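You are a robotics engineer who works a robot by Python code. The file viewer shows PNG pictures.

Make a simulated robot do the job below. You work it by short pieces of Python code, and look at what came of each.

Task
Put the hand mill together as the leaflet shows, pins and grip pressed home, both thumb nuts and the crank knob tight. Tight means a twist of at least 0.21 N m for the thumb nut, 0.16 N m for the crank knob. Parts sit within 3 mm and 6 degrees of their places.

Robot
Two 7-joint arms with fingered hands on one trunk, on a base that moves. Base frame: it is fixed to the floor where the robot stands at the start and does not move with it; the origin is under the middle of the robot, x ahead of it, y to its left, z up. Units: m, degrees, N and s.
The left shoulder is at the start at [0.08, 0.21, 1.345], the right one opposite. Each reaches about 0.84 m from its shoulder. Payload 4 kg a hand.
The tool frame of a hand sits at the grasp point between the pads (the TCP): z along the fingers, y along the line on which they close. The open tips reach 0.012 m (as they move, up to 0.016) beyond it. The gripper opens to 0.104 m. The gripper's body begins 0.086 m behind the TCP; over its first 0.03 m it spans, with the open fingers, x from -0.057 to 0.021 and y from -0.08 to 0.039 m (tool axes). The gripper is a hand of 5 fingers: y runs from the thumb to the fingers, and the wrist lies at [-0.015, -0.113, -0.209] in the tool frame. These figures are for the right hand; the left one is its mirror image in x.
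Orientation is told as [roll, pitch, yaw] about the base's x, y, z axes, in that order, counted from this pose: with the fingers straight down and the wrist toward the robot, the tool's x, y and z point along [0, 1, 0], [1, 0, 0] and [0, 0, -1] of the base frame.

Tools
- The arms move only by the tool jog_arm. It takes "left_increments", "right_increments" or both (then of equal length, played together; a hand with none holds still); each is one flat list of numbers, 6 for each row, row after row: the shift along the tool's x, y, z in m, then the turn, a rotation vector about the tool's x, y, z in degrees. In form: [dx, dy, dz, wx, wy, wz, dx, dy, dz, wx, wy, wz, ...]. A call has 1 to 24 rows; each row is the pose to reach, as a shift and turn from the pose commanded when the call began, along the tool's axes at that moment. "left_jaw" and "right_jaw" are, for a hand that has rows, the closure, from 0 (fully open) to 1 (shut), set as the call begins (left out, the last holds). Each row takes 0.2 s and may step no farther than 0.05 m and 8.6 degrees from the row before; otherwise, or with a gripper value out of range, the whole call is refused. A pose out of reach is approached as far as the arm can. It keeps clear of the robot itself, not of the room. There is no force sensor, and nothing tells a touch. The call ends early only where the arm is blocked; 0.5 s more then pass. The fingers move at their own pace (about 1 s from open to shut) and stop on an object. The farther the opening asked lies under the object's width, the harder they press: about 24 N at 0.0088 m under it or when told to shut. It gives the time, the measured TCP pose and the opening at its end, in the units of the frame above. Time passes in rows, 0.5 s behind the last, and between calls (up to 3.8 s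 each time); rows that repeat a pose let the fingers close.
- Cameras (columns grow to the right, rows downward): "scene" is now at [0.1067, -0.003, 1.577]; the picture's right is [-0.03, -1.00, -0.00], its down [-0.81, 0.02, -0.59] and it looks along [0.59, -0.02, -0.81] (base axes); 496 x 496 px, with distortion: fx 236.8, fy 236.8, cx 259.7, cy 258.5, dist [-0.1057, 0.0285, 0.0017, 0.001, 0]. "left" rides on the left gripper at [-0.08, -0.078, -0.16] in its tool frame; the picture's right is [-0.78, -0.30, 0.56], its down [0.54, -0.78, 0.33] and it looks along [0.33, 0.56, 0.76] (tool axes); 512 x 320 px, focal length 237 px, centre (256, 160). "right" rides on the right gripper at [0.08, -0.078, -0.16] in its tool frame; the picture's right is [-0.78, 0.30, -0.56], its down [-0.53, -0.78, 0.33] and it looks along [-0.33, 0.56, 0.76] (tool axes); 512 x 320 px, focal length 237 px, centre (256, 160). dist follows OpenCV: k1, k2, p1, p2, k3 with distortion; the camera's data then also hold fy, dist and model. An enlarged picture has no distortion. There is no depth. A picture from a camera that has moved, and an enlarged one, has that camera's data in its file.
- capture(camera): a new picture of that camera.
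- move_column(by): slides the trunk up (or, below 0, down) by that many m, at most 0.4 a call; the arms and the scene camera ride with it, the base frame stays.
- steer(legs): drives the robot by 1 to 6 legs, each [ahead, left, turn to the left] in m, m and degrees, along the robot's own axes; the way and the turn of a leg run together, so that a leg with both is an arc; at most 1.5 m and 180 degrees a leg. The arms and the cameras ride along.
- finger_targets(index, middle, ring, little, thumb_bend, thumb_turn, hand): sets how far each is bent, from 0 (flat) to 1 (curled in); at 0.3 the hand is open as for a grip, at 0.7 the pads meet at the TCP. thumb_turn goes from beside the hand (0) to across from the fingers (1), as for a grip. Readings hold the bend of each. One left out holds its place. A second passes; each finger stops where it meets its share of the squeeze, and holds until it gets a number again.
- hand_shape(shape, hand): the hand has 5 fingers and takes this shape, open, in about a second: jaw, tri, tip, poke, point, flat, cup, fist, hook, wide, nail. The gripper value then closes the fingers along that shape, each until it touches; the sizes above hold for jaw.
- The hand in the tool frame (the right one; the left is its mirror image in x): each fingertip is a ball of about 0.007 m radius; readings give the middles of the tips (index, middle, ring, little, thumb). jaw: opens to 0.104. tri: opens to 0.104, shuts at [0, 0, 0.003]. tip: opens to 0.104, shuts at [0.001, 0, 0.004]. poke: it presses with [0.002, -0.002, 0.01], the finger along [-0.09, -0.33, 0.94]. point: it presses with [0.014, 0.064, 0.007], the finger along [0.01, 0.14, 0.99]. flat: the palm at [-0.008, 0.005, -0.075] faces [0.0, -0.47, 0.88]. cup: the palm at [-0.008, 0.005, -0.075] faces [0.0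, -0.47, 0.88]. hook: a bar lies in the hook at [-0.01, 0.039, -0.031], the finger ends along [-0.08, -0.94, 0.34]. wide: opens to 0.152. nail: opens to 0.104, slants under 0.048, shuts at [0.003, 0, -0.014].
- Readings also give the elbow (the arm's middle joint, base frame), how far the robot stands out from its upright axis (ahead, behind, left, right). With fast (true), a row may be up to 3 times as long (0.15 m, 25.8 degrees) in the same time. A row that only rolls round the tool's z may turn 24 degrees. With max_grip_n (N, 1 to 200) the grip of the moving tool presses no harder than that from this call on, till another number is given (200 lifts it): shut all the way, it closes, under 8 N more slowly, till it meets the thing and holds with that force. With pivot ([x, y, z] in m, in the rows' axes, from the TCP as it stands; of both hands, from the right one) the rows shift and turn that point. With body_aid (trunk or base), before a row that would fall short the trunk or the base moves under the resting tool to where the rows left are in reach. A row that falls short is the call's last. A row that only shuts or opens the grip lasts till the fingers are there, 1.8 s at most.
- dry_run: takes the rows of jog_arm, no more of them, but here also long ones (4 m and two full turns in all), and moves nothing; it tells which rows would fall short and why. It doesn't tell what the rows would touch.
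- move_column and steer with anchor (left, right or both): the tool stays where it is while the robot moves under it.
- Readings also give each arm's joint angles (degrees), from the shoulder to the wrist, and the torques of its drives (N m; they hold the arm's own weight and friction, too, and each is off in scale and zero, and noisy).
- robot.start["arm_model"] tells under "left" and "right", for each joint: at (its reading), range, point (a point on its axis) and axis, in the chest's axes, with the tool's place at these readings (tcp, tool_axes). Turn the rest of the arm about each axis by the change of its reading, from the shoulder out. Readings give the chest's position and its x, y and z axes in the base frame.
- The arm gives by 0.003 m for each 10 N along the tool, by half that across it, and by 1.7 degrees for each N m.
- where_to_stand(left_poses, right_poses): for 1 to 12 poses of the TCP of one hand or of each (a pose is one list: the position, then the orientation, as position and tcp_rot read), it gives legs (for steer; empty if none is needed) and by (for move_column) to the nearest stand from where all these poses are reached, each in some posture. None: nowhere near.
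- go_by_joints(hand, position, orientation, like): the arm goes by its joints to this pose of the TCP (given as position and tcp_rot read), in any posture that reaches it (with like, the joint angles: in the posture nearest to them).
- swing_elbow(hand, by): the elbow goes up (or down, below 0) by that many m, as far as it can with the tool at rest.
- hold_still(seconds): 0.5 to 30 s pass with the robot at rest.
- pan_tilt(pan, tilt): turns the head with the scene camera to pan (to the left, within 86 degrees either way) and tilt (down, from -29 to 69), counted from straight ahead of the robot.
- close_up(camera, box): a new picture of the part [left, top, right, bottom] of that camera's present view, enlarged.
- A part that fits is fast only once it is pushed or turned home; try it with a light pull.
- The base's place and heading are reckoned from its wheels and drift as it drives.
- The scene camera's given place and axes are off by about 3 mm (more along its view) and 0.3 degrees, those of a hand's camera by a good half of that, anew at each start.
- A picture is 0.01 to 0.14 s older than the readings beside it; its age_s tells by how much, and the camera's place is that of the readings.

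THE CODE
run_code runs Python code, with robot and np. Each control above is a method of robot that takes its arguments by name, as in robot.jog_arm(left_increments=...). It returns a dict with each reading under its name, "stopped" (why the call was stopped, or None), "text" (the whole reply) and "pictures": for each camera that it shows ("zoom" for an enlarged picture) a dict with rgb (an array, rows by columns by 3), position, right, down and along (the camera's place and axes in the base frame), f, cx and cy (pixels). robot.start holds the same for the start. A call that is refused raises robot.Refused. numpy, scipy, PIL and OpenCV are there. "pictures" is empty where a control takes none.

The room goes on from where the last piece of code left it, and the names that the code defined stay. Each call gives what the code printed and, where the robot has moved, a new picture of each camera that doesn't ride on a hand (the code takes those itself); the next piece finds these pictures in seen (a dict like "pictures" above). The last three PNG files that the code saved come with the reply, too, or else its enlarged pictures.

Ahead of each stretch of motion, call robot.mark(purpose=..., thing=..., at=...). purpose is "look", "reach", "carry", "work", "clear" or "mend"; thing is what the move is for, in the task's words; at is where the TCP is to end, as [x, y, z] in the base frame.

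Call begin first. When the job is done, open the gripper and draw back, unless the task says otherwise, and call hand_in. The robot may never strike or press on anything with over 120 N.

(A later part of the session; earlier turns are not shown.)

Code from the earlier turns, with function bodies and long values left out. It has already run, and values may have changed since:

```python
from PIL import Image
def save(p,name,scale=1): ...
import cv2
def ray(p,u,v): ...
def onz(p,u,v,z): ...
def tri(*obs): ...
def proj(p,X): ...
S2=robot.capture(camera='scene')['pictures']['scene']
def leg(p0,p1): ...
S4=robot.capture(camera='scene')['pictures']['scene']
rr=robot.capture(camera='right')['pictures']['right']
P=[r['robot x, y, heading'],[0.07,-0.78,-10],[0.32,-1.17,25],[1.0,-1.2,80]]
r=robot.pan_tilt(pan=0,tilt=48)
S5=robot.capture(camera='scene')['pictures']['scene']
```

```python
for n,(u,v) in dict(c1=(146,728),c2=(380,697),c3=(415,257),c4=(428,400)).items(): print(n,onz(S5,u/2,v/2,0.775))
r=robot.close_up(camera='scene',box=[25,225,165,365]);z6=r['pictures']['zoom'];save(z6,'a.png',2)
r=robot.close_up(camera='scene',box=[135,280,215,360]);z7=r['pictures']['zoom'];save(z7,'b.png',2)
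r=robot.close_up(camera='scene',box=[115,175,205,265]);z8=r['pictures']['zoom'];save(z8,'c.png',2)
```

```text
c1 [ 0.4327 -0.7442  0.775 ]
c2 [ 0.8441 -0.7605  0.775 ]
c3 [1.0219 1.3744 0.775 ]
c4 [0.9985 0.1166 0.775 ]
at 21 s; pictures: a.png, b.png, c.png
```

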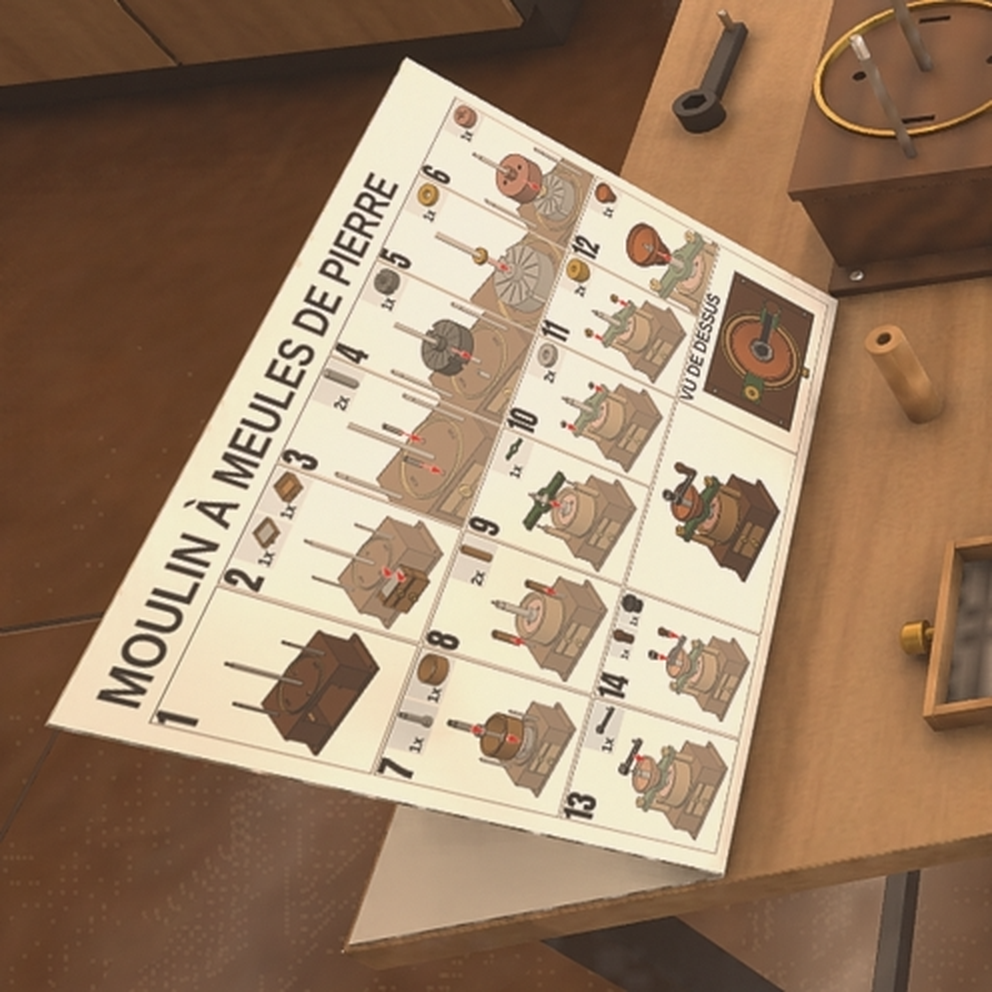

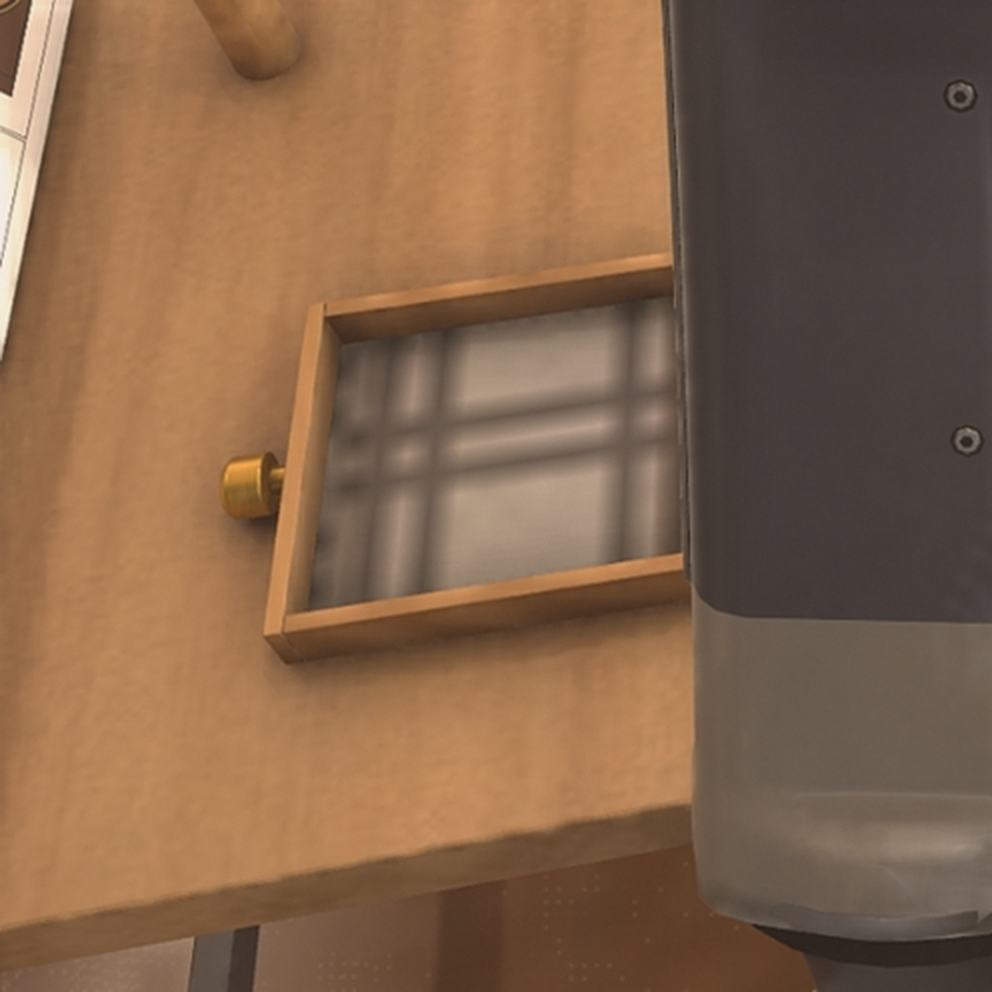

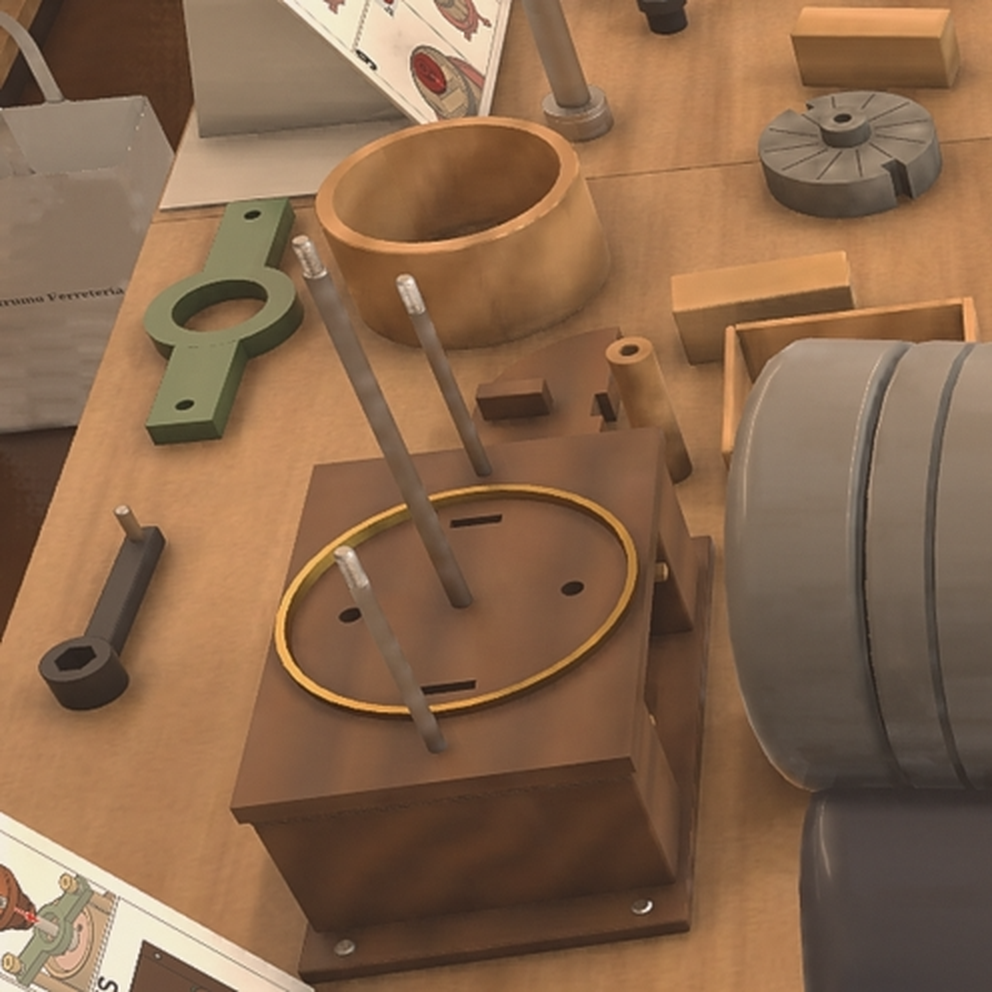

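```python
P=[[0.9951,-1.2189,78.3],[1.36,-0.92,130],[1.33,-0.56,179]]
r=robot.steer(legs=[leg(P[i],P[i+1]) for i in range(len(P)-1)])
print(r['stopped'],r['robot x, y, heading'])
S6=robot.capture(camera='scene')['pictures']['scene'];save(S6,'a.png',2)
```

```text
None [1.3317, -0.5627, 179.4]
at 27 s; pictures: scene, a.png
```

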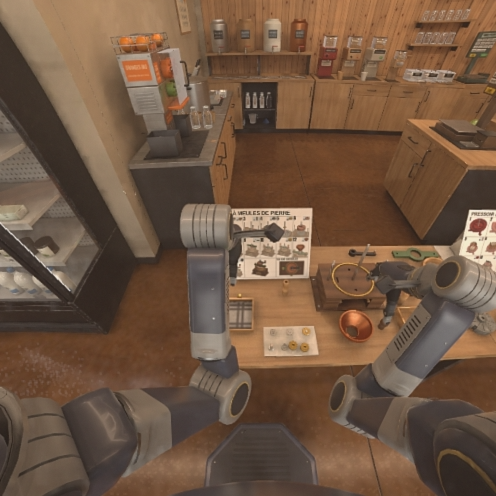

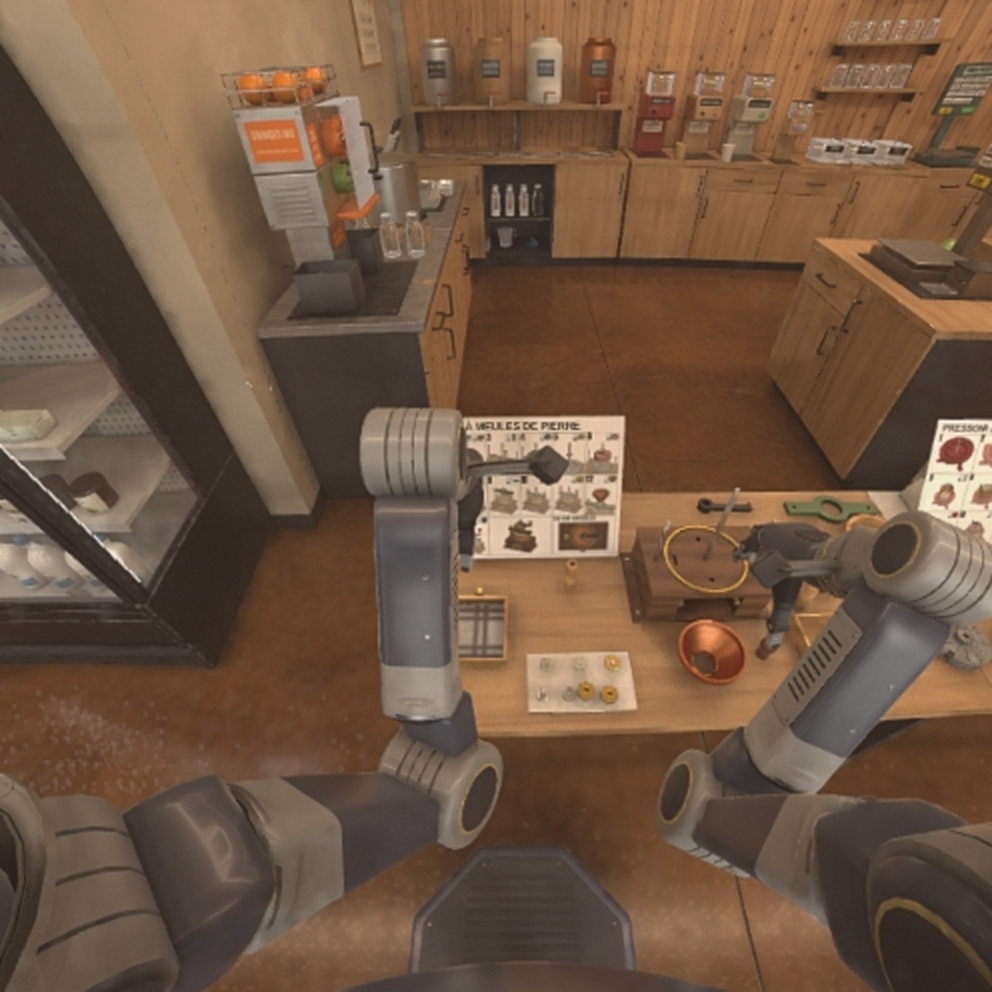

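```python
rl=robot.capture(camera='left')['pictures']['left'];save(rl,'a.png',2)
rr=robot.capture(camera='right')['pictures']['right'];save(rr,'b.png',2)
r=robot.close_up(camera='scene',box=[232,203,315,286]);z9=r['pictures']['zoom'];save(z9,'c.png',2.5)
print(r['text'])
```

```text
5.92 times; it has an f, cx and cy of its own
at 27 s; pictures: a.png, b.png, c.png
```

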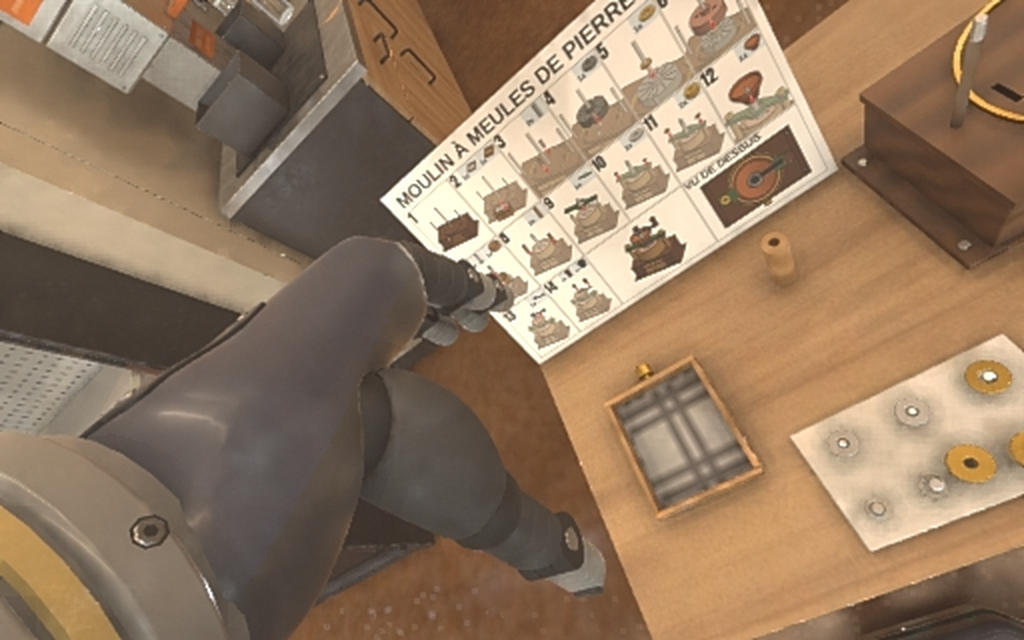

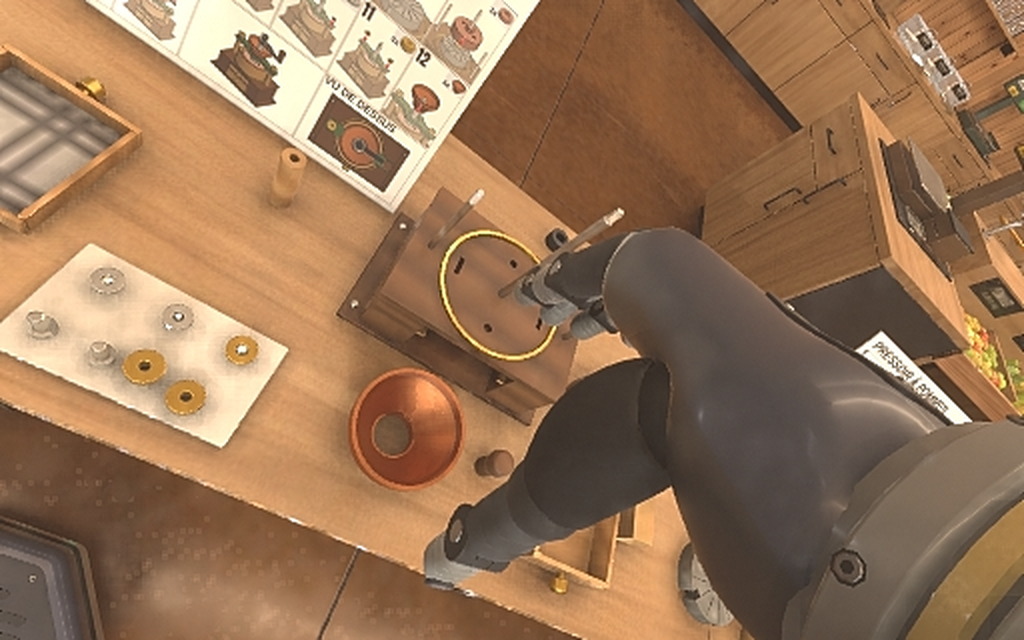

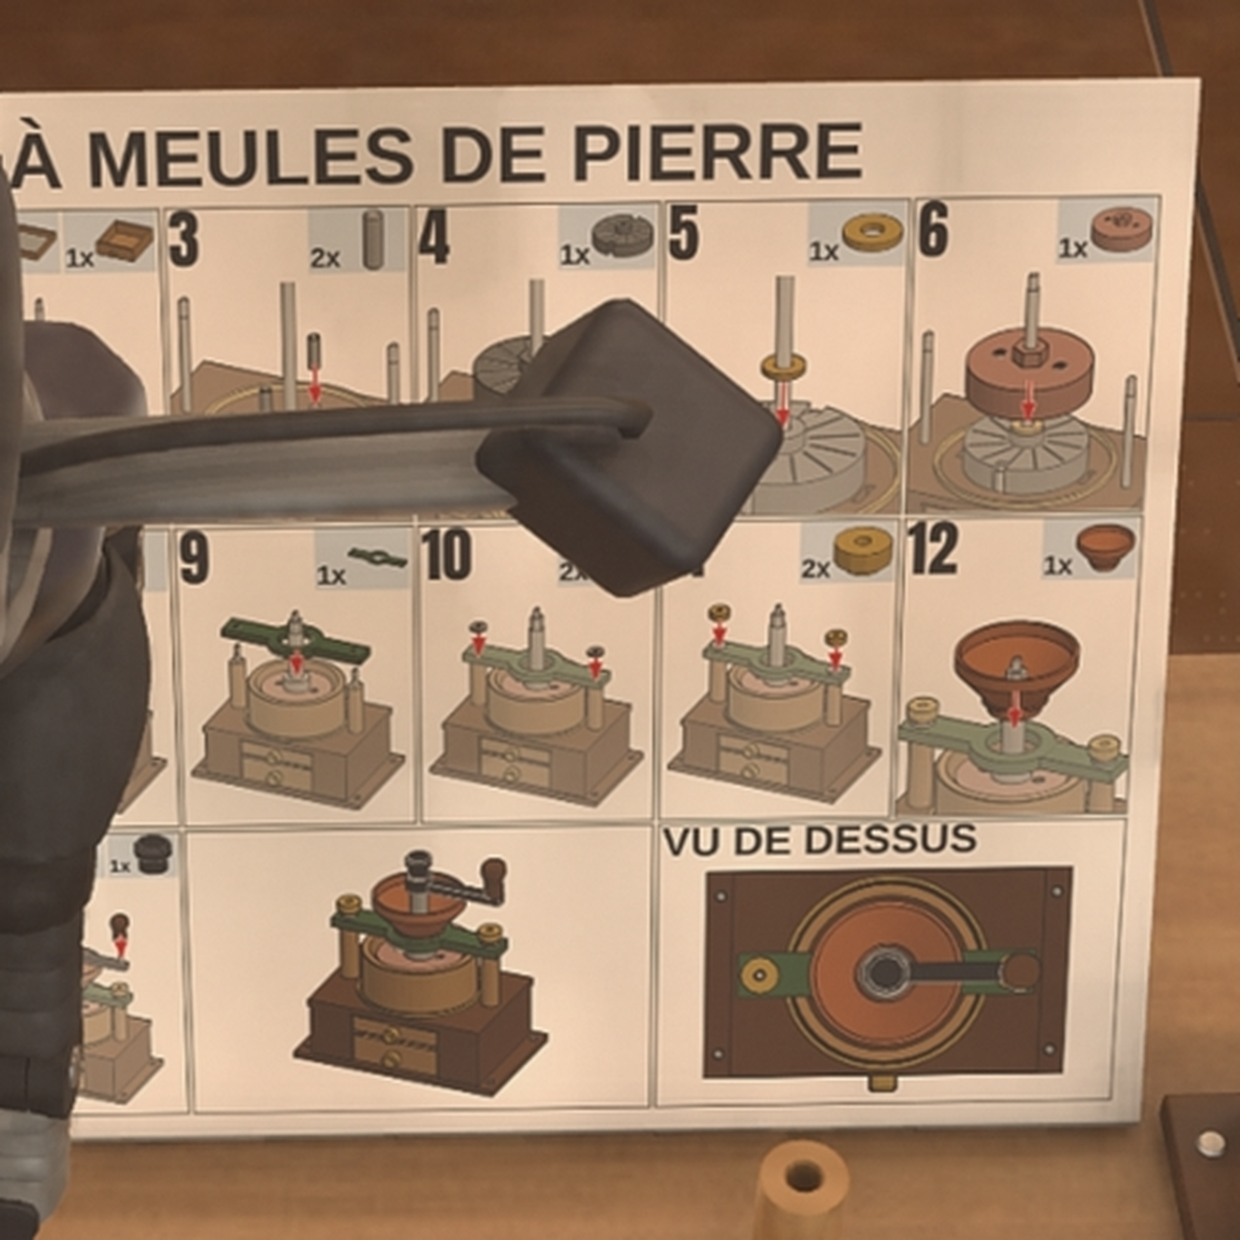

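```python
def zoom(cam,box):
    return robot.close_up(camera=cam,box=[int(round(b)) for b in box])['pictures']['zoom']
TL,_=tri((rl,380/2,200/2),(z6,48/2,722/2));print(TL,_)
TR,_=tri((z9,1200/2.5,77/2.5),(z6,406/2,58/2));print(TR,_)
BR,_=tri((z9,1141/2.5,1122/2.5),(rl,836/2,170/2),(rr,390/2,212/2));print(BR,_)
BL,_=tri((rl,538/2,364/2),(z6,724/2,876/2));print(BL,_)
TR2=onz(z9,1200/2.5,77/2.5,TR[2])
def rect_from(cam,camp,O,U,V,u0,u1,v0,v1,ppm=6000):
    pts=[O+U*a+V*b for a,b in [(u0,v0),(u1,v0),(u1,v1),(u0,v1)]]
    px=np.array([proj(camp,p) for p in pts]);lo=px.min(0);hi=px.max(0)
    H,W=camp['rgb'].shape[:2]
    z=zoom(cam,[max(lo[0],0),max(lo[1],0),min(hi[0],W),min(hi[1],H)])
    src=np.array([proj(z,p) for p in pts],np.float32)
    w,h=int((u1-u0)*ppm),int((v1-v0)*ppm)
    M=cv2.getPerspectiveTransform(src,np.float32([[0,0],[w,0],[w,h],[0,h]]))
    return cv2.warpPerspective(z['rgb'],M,(w,h),flags=cv2.INTER_CUBIC)
U=np.array([0.02,1,0]);U/=np.linalg.norm(U);V=BR-TR2;V-=U*(V@U);Hh=np.linalg.norm(V);V/=Hh;O=TR2-U*0.44
print(Hh)
Image.fromarray(rect_from('left',rl,O,U,V,0,0.23,0.02,0.13)).save('a.png')
Image.fromarray(rect_from('left',rl,O,U,V,0.21,0.44,0.02,0.13)).save('b.png')
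Image.fromarray(rect_from('left',rl,O,U,V,0,0.23,0.11,0.29)).save('c.png')
```

```text
[ 0.4861 -0.7516  1.0416] [0.003, 0.003]
[ 0.4966 -0.3561  1.0519] [0.003, 0.003]
[ 0.6148 -0.3488  0.7764] [0.0033, 0.0037, 0.0008]
[ 0.6273 -0.7545  0.7924] [0.0011, 0.0011]
0.3017041364681143
at 27 s; pictures: a.png, b.png, c.png
```

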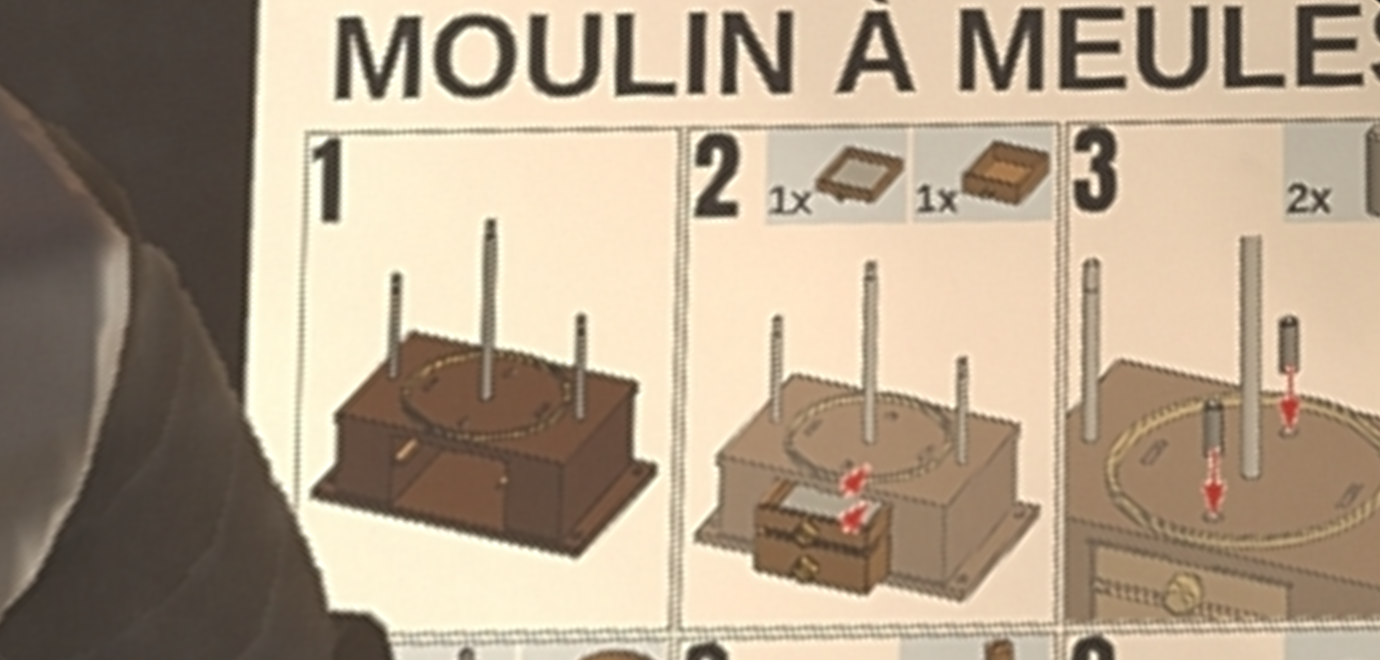

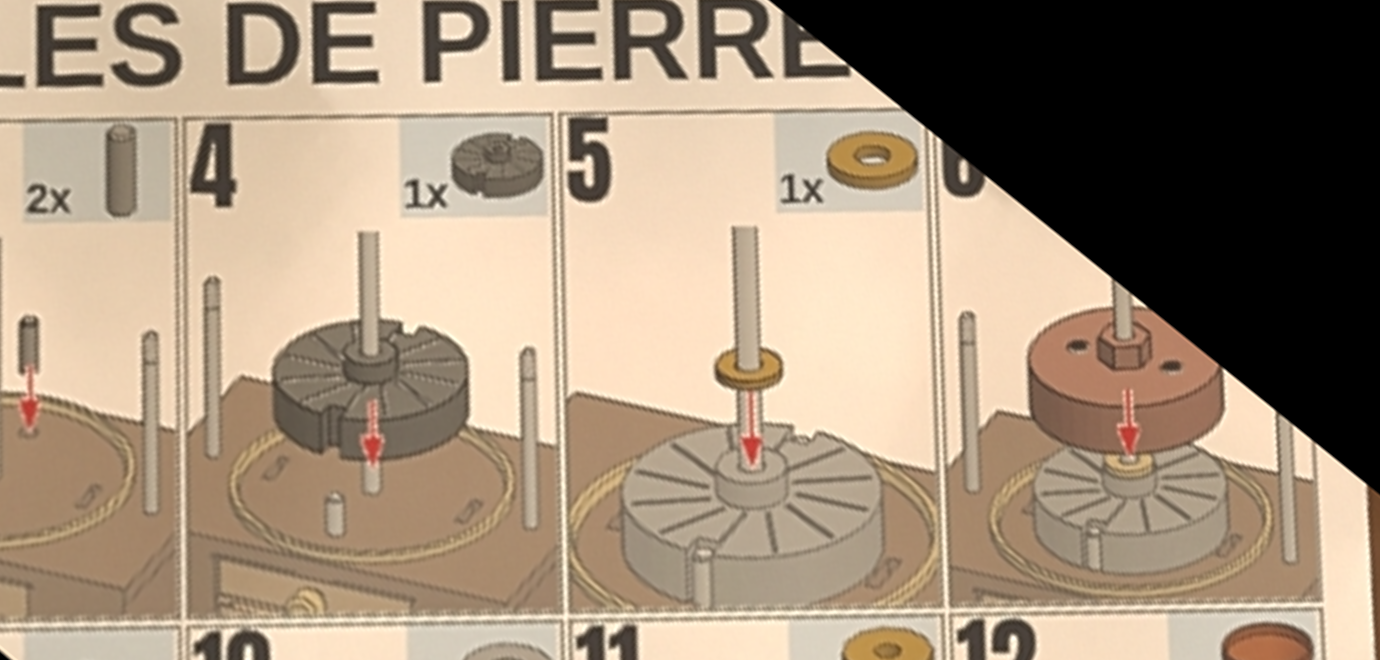

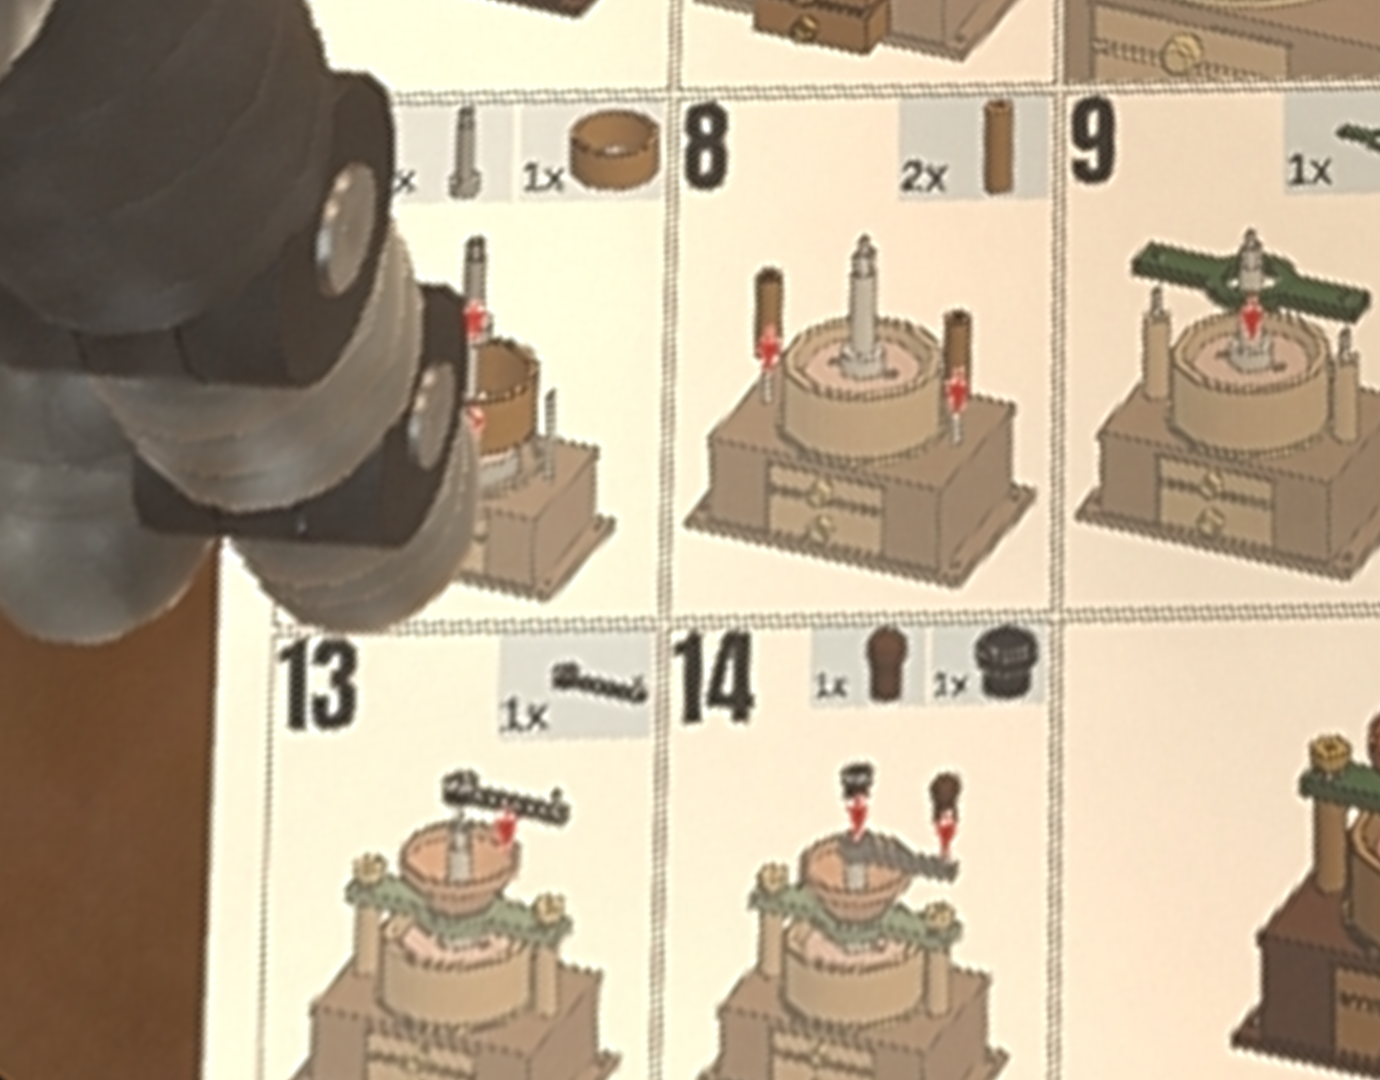

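```python
za=zoom('scene',[250,305,333,388]);save(za,'a.png',2)
zb=zoom('scene',[308,260,391,343]);save(zb,'b.png',2)
zc=zoom('right',[150,130,290,250]);save(zc,'c.png',2.5);print(zc['rgb'].shape,zc['f'])
```

```text
(320, 512, 3) 631.6
at 27 s; pictures: a.png, b.png, c.png
```

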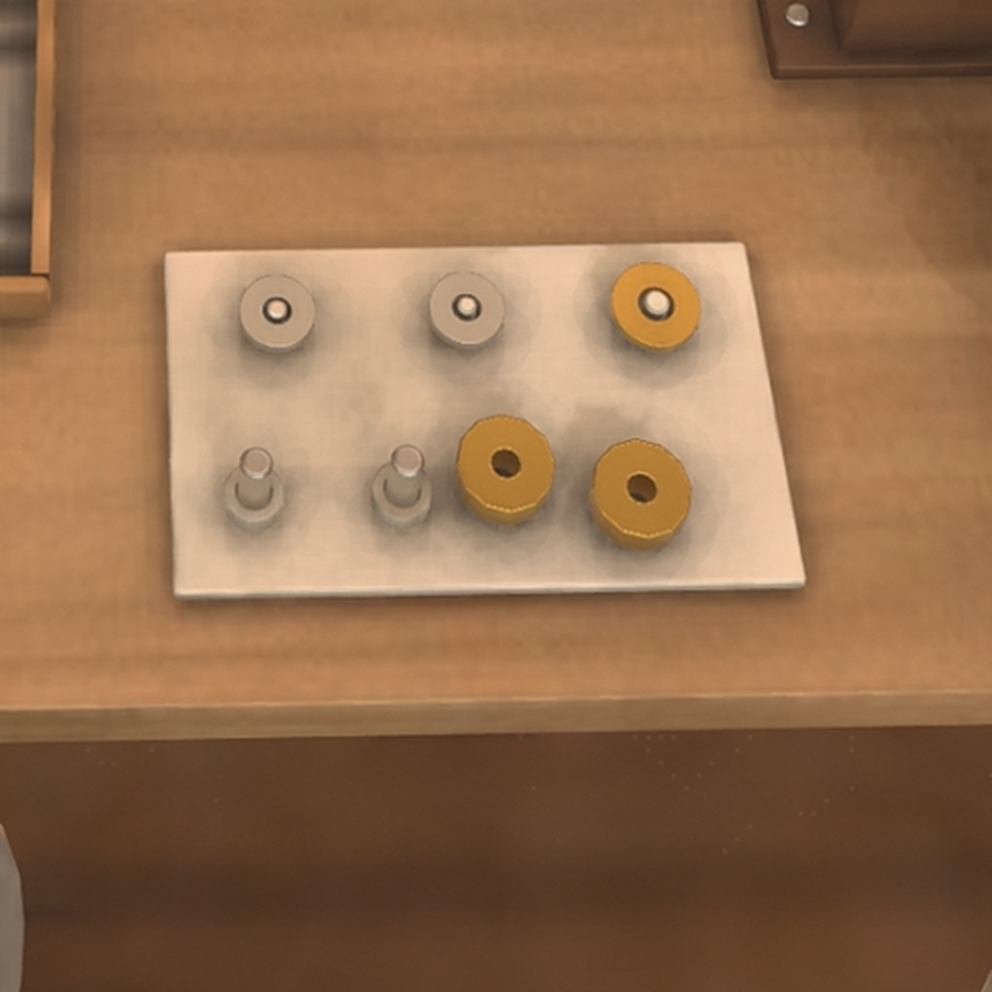

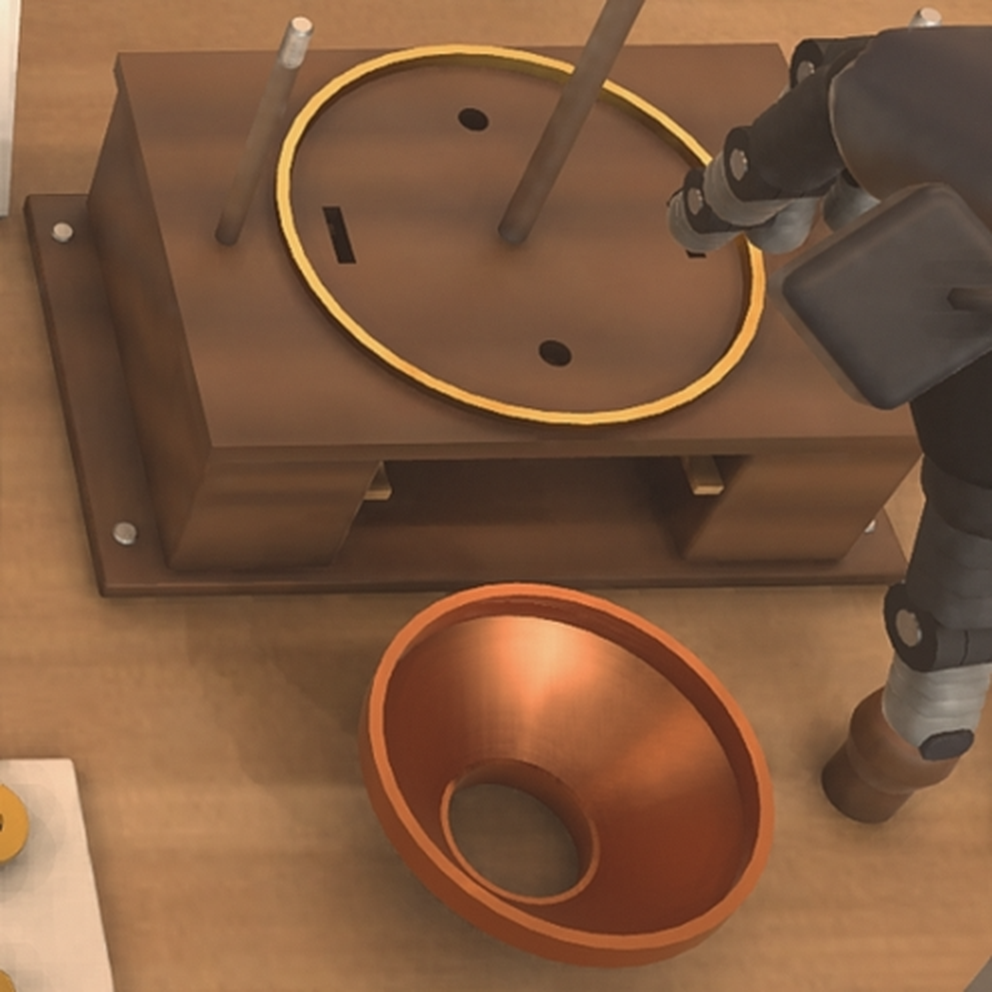

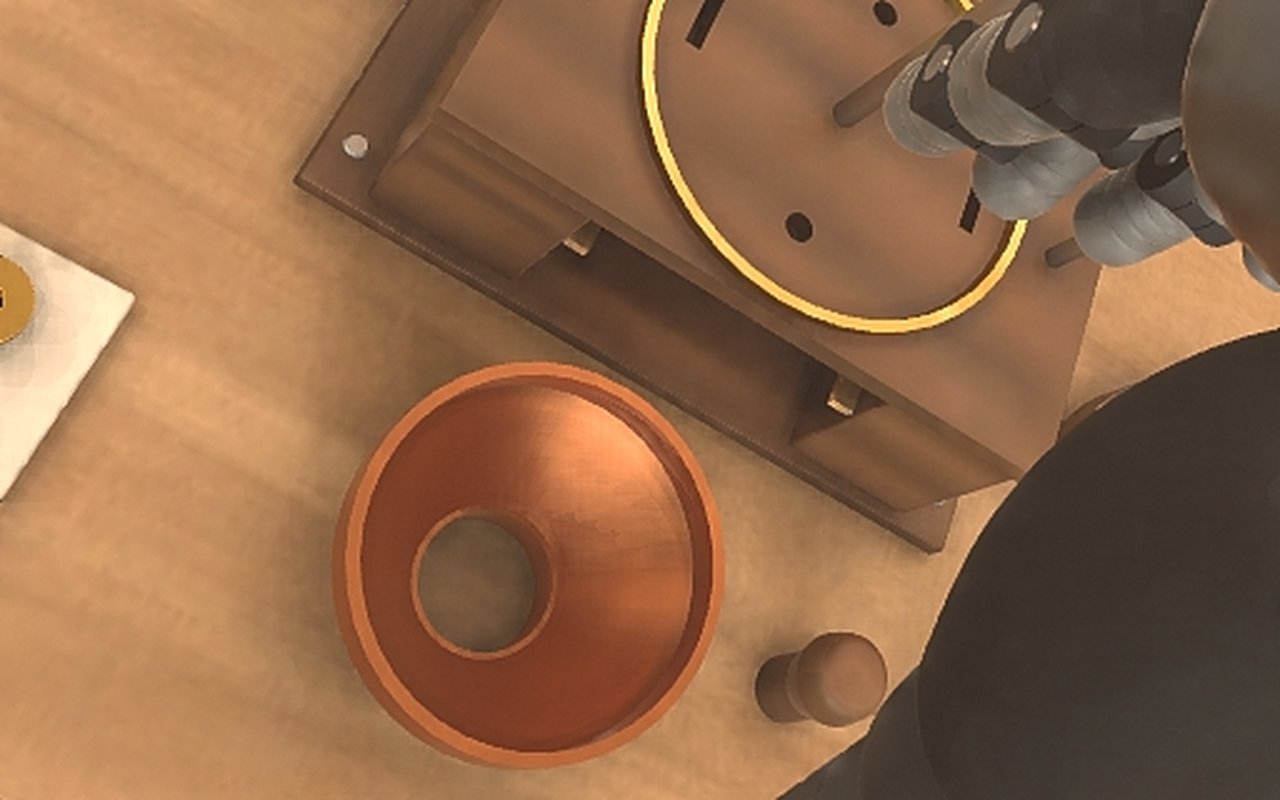

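```python
zd=zoom('right',[0,115,150,230]);save(zd,'a.png',2.5)
ze=zoom('left',[390,160,512,280]);save(ze,'b.png',2.5)
Image.fromarray(rect_from('left',rl,O,U,V,0.17,0.44,0.11,0.30,5000)).save('c.png')
```

```text
at 27 s; pictures: a.png, b.png, c.png
```

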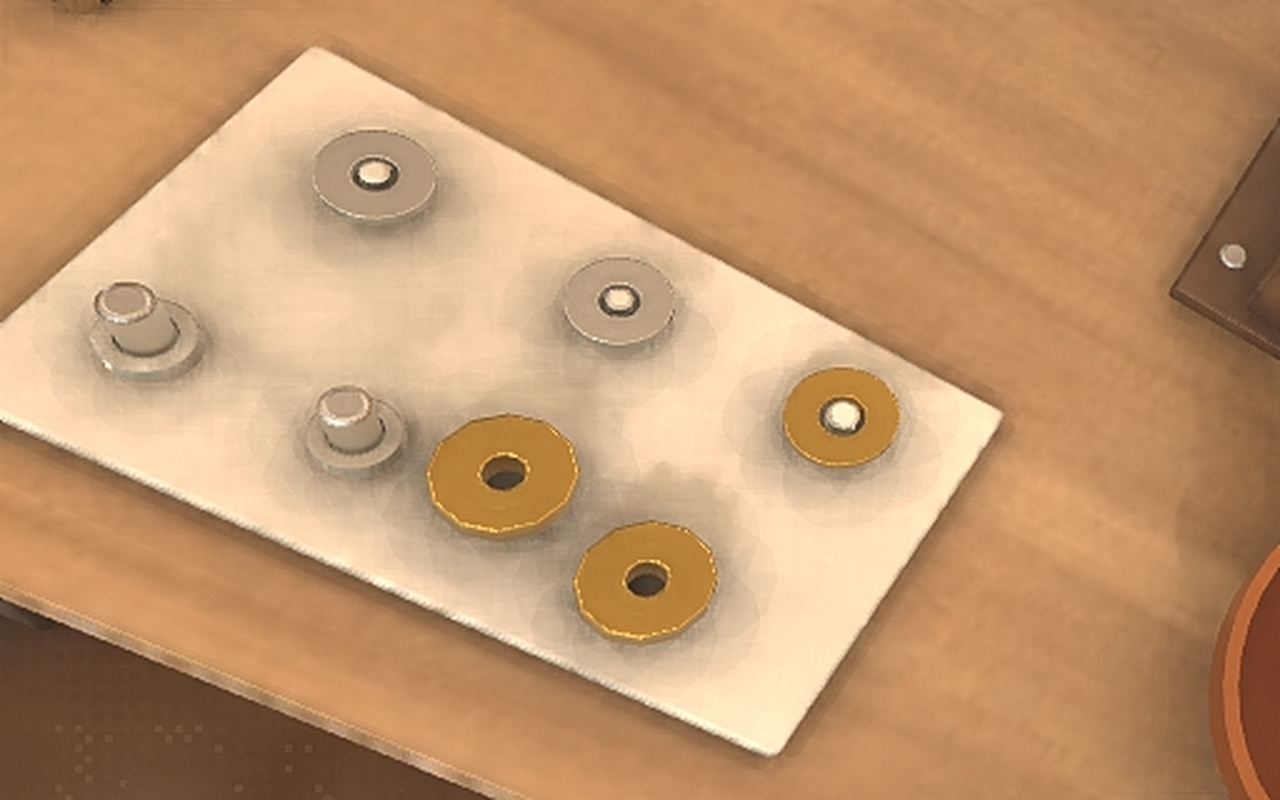

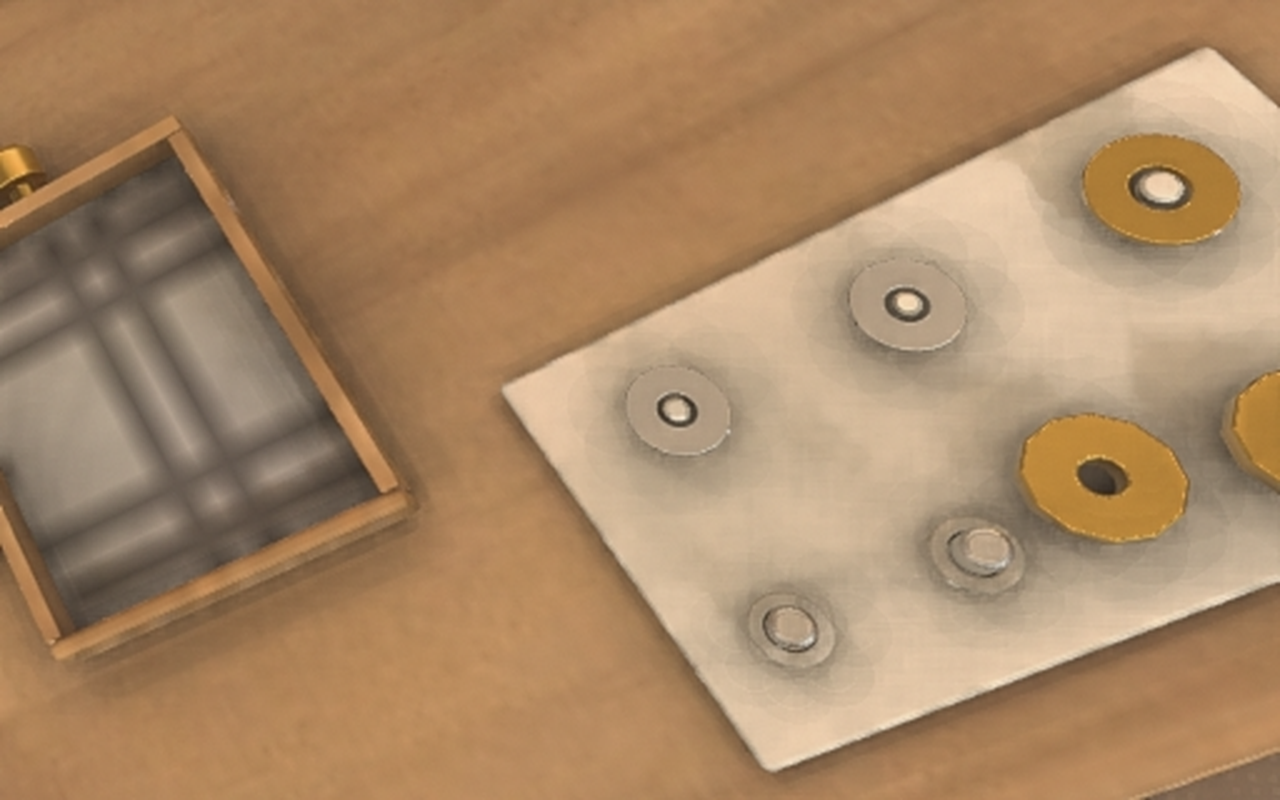

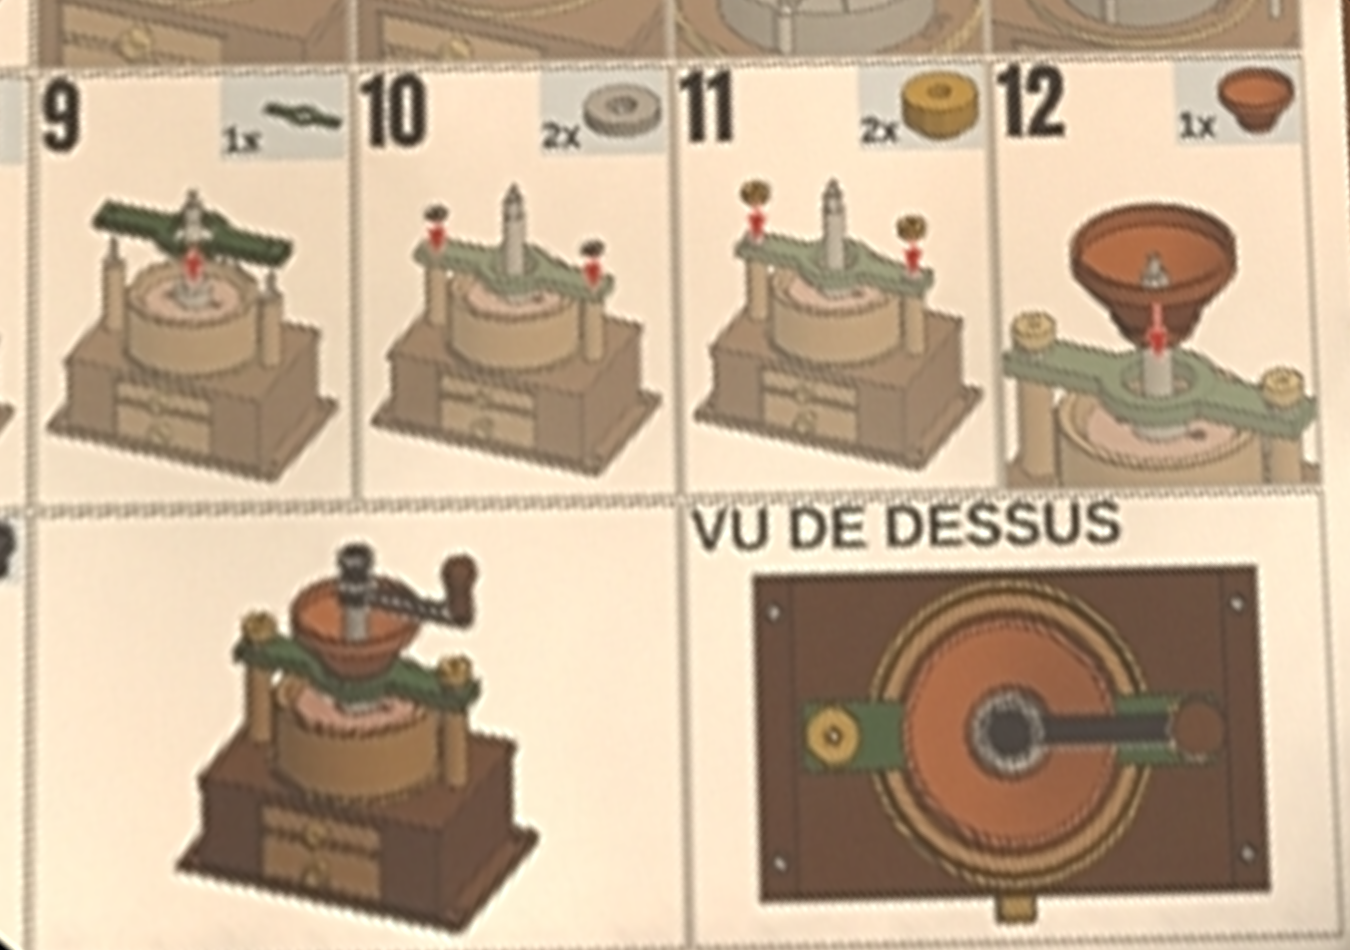

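```python
def O_(p,u,v,s): return (p,(u+0.5)/s-0.5,(v+0.5)/s-0.5)
obs={
'w1':[O_(za,276,309,2),O_(zd,374,172,2.5),O_(ze,677,409,2.5)],
'w2':[O_(za,466,306,2),O_(zd,619,298,2.5),O_(ze,906,302,2.5)],
'wb':[O_(za,656,301,2),O_(zd,845,414,2.5),O_(ze,1161,186,2.5)],
'p1':[O_(za,257,462,2),O_(zd,124,300,2.5),O_(ze,791,627,2.5)],
'p2':[O_(za,408,460,2),O_(zd,346,404,2.5),O_(ze,986,547,2.5)],
'n1':[O_(za,506,462,2),O_(zd,503,471,2.5),O_(ze,1102,476,2.5)],
'n2':[O_(za,642,486,2),O_(zd,646,578,2.5)],
'c1':[O_(za,166,253,2),O_(zd,316,46,2.5),O_(ze,502,387,2.5)],
'c2':[O_(za,743,243,2),O_(zd,1002,412,2.5),O_(ze,1210,48,2.5)],
'c3':[O_(za,805,583,2),O_(zd,776,755,2.5)],
'c4':[O_(za,175,594,2),O_(ze,770,769,2.5)],
'h_near':[O_(zb,555,353,2),O_(zc,798,227,2.5)],
'h_far':[O_(zb,473,119,2),O_(zc,885,13,2.5)],
'screwFL':[O_(zb,124,533,2),O_(zc,355,145,2.5),O_(rl,964,244,2)],
'topFL':[O_(zb,212,446,2),O_(zc,439,107,2.5)],
'openBL':[O_(zb,329,563,2),O_(zc,519,275,2.5)],
'openBR':[O_(zb,683,557,2),O_(zc,791,441,2.5)],
'openTL':[O_(zb,383,462,2),O_(zc,591,220,2.5)],
'openTR':[O_(zb,751,456,2),O_(zc,886,404,2.5)],
'railL':[O_(zb,391,492,2),O_(zc,589,250,2.5)],
'railR':[O_(zb,694,489,2),O_(zc,829,400,2.5)],
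'plateFL':[O_(zb,103,589,2),O_(zc,294,180,2.5)],
'studL':[O_(zb,302,25,2),O_(rl,981,19,2),O_(rr,481,194,2)],
}
for k,o in obs.items(): print(k,*tri(*o))
```

```text
w1 [ 0.8581 -0.5116  0.7863] [0.0011, 0.0018, 0.0028]
w2 [ 0.8578 -0.4525  0.786 ] [0.0015, 0.0016, 0.0029]
wb [ 0.8577 -0.3931  0.7862] [0.0017, 0.0018, 0.0034]
p1 [ 0.9133 -0.5214  0.8049] [0.0017, 0.0018, 0.0032]
p2 [ 0.913  -0.4769  0.8038] [0.0017, 0.0018, 0.0031]
n1 [ 0.9086 -0.4462  0.7897] [0.0018, 0.0016, 0.0031]
n2 [ 0.9163 -0.4055  0.792 ] [0.0005, 0.0005]
c1 [ 0.8324 -0.545   0.7724] [0.001, 0.0019, 0.0027]
c2 [ 0.8328 -0.3599  0.7743] [0.0019, 0.0018, 0.0035]
c3 [ 0.9381 -0.3577  0.7725] [0.0008, 0.0008]
c4 [ 0.9407 -0.5454  0.7768] [0.0014, 0.0014]
h_near [ 0.7432 -0.2049  0.8729] [0.0004, 0.0004]
h_far [ 0.6373 -0.1997  0.8612] [0.0004, 0.0004]
screwFL [ 0.7515 -0.3281  0.7768] [0.0017, 0.0012, 0.0028]
topFL [ 0.7704 -0.3186  0.8639] [0.0002, 0.0002]
openBL [ 0.7586 -0.2565  0.7706] [0.0008, 0.0008]
openBR [ 0.7703 -0.1451  0.7917] [0.0006, 0.0006]
openTL [ 0.769  -0.261   0.8513] [0.0, 0.0]
openTR [ 0.7805 -0.1539  0.8708] [0.0, 0.0]
railL [ 0.7666 -0.2521  0.8291] [0.0002, 0.0002]
railR [ 0.7741 -0.1594  0.8411] [0.0002, 0.0002]
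plateFL [ 0.7733 -0.3381  0.7787] [0.0004, 0.0004]
studL [ 0.6846 -0.2958  0.9643] [0.0024, 0.0032, 0.0008]
at 27 s; pictures: none, as the robot has not moved
```

```python
from scipy.spatial.transform import Rotation as Rot, Slerp
from scipy.optimize import least_squares
R0=np.array([[0,1,0],[1,0,0],[0,0,-1.]]).T
def RPY(r,p,y): return Rot.from_euler('xyz',[r,p,y],degrees=True).as_matrix()@R0
def toRPY(R): return Rot.from_matrix(R@R0.T).as_euler('xyz',degrees=True)
def rx(a): return Rot.from_euler('x',a,degrees=True).as_matrix()
def ry(a): return Rot.from_euler('y',a,degrees=True).as_matrix()
def rz(a): return Rot.from_euler('z',a,degrees=True).as_matrix()
AM=robot.start['arm_model']
def rod(a,t):
    K=np.array([[0,-a[2],a[1]],[a[2],0,-a[0]],[-a[1],a[0],0]]);return np.eye(3)+np.sin(t)*K+(1-np.cos(t))*K@K
AMn={h:dict(at=np.array(AM[h]['at']),P=np.array(AM[h]['point']),A=np.array(AM[h]['axis'])/np.linalg.norm(AM[h]['axis'],axis=1)[:,None],tcp=np.array(AM[h]['tcp']),R=Rot.from_matrix(np.array(AM[h]['tool_axes']).T).as_matrix(),rng=np.array(AM[h]['range'])) for h in AM}
def fk(h,q,full=False):
    m=AMn[h];R=np.eye(3);t=np.zeros(3);Ps=[];As=[]
    for i in range(7):
        Ps.append(R@m['P'][i]+t);As.append(R@m['A'][i])
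        Ri=rod(m['A'][i],np.radians(q[i]-m['at'][i]))
        t=t+R@(m['P'][i]-Ri@m['P'][i]);R=R@Ri
    p=R@m['tcp']+t;Rt=R@m['R']
    return (p,Rt,np.array(Ps),np.array(As)) if full else (p,Rt)
def ik(h,p,R,q0,iters=80,marg=3):
    m=AMn[h];q=np.array(q0,float);lo=m['rng'][:,0]+marg;hi=m['rng'][:,1]-marg
    for it in range(iters):
        pp,RR,Ps,As=fk(h,q,True)
        e=np.r_[p-pp,0.2*Rot.from_matrix(R@RR.T).as_rotvec()]
        if np.linalg.norm(e)<2e-4: break
        J=np.vstack([np.cross(As,pp-Ps).T,0.2*As.T])
        w=np.ones(7)
        for _ in range(3):
            Jw=J*w;dq=w*(Jw.T@np.linalg.solve(Jw@Jw.T+1e-4*np.eye(6),e))
            bad=((q>=hi-1e-6)&(dq>0))|((q<=lo+1e-6)&(dq<0))
            if not bad.any(): break
            w[bad]=0
        dq=np.degrees(dq);s=np.abs(dq).max()
        if s>15: dq*=15/s
        q=np.clip(q+dq,lo,hi)
    return q,np.linalg.norm(e),Ps
for h in AMn:
    p,R,Ps,As=fk(h,AMn[h]['at'],True);print(h,np.linalg.norm(Ps[3]-Ps[1]),np.linalg.norm(Ps[5]-Ps[3]))
# yaw ranges for the right hand, chest frame
def yawrange(h,p,lean=0,pitch=0):
    out=[]
    for sg in (1,-1):
        q=AMn[h]['at'];y0=20 if h=='right' else -20;last=None
        for y in range(0,200,10):
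            R=rz(y0+sg*y)@ry(pitch)@rx(lean)@R0
            q,e,Ps=ik(h,np.array(p),R,q)
            if e>1e-3: break
            last=y0+sg*y
        out.append(last)
    return out[::-1]
for x in (0.45,0.5,0.55):
  for zc in (1.345,1.445):
    print(x,zc,[yawrange('right',[x,y,z-zc]) for y,z in [(0,0.88),(0,1.08),(-0.1,0.97),(0.1,0.97)]],[yawrange('right',[x,0,z-zc],28) for z in (0.88,1.08)])
```

```text
left 0.30066476348252047 0.3006852340904022
right 0.3006569141064279 0.3006597079756448
0.45 1.345 [[-140, 190], [-160, 210], [-170, 210], [-100, 170]] [[-120, 100], [-140, 140]]
0.45 1.445 [[-80, 130], [-150, 210], [-160, 200], [-70, 140]] [[-90, 70], [-130, 130]]
0.5 1.345 [[-100, 140], [-140, 190], [-160, 200], [-80, 140]] [[-110, 80], [-130, 110]]
0.5 1.445 [[-60, 100], [-130, 170], [-140, 150], [-60, 110]] [[-90, 50], [-120, 100]]
0.55 1.345 [[-70, 110], [-110, 140], [-130, 140], [-60, 110]] [[-100, 60], [-130, 90]]
0.55 1.445 [[-40, 80], [-100, 130], [-100, 110], [-40, 90]] [[-70, 30], [-120, 80]]
at 27 s; pictures: none, as the robot has not moved
```

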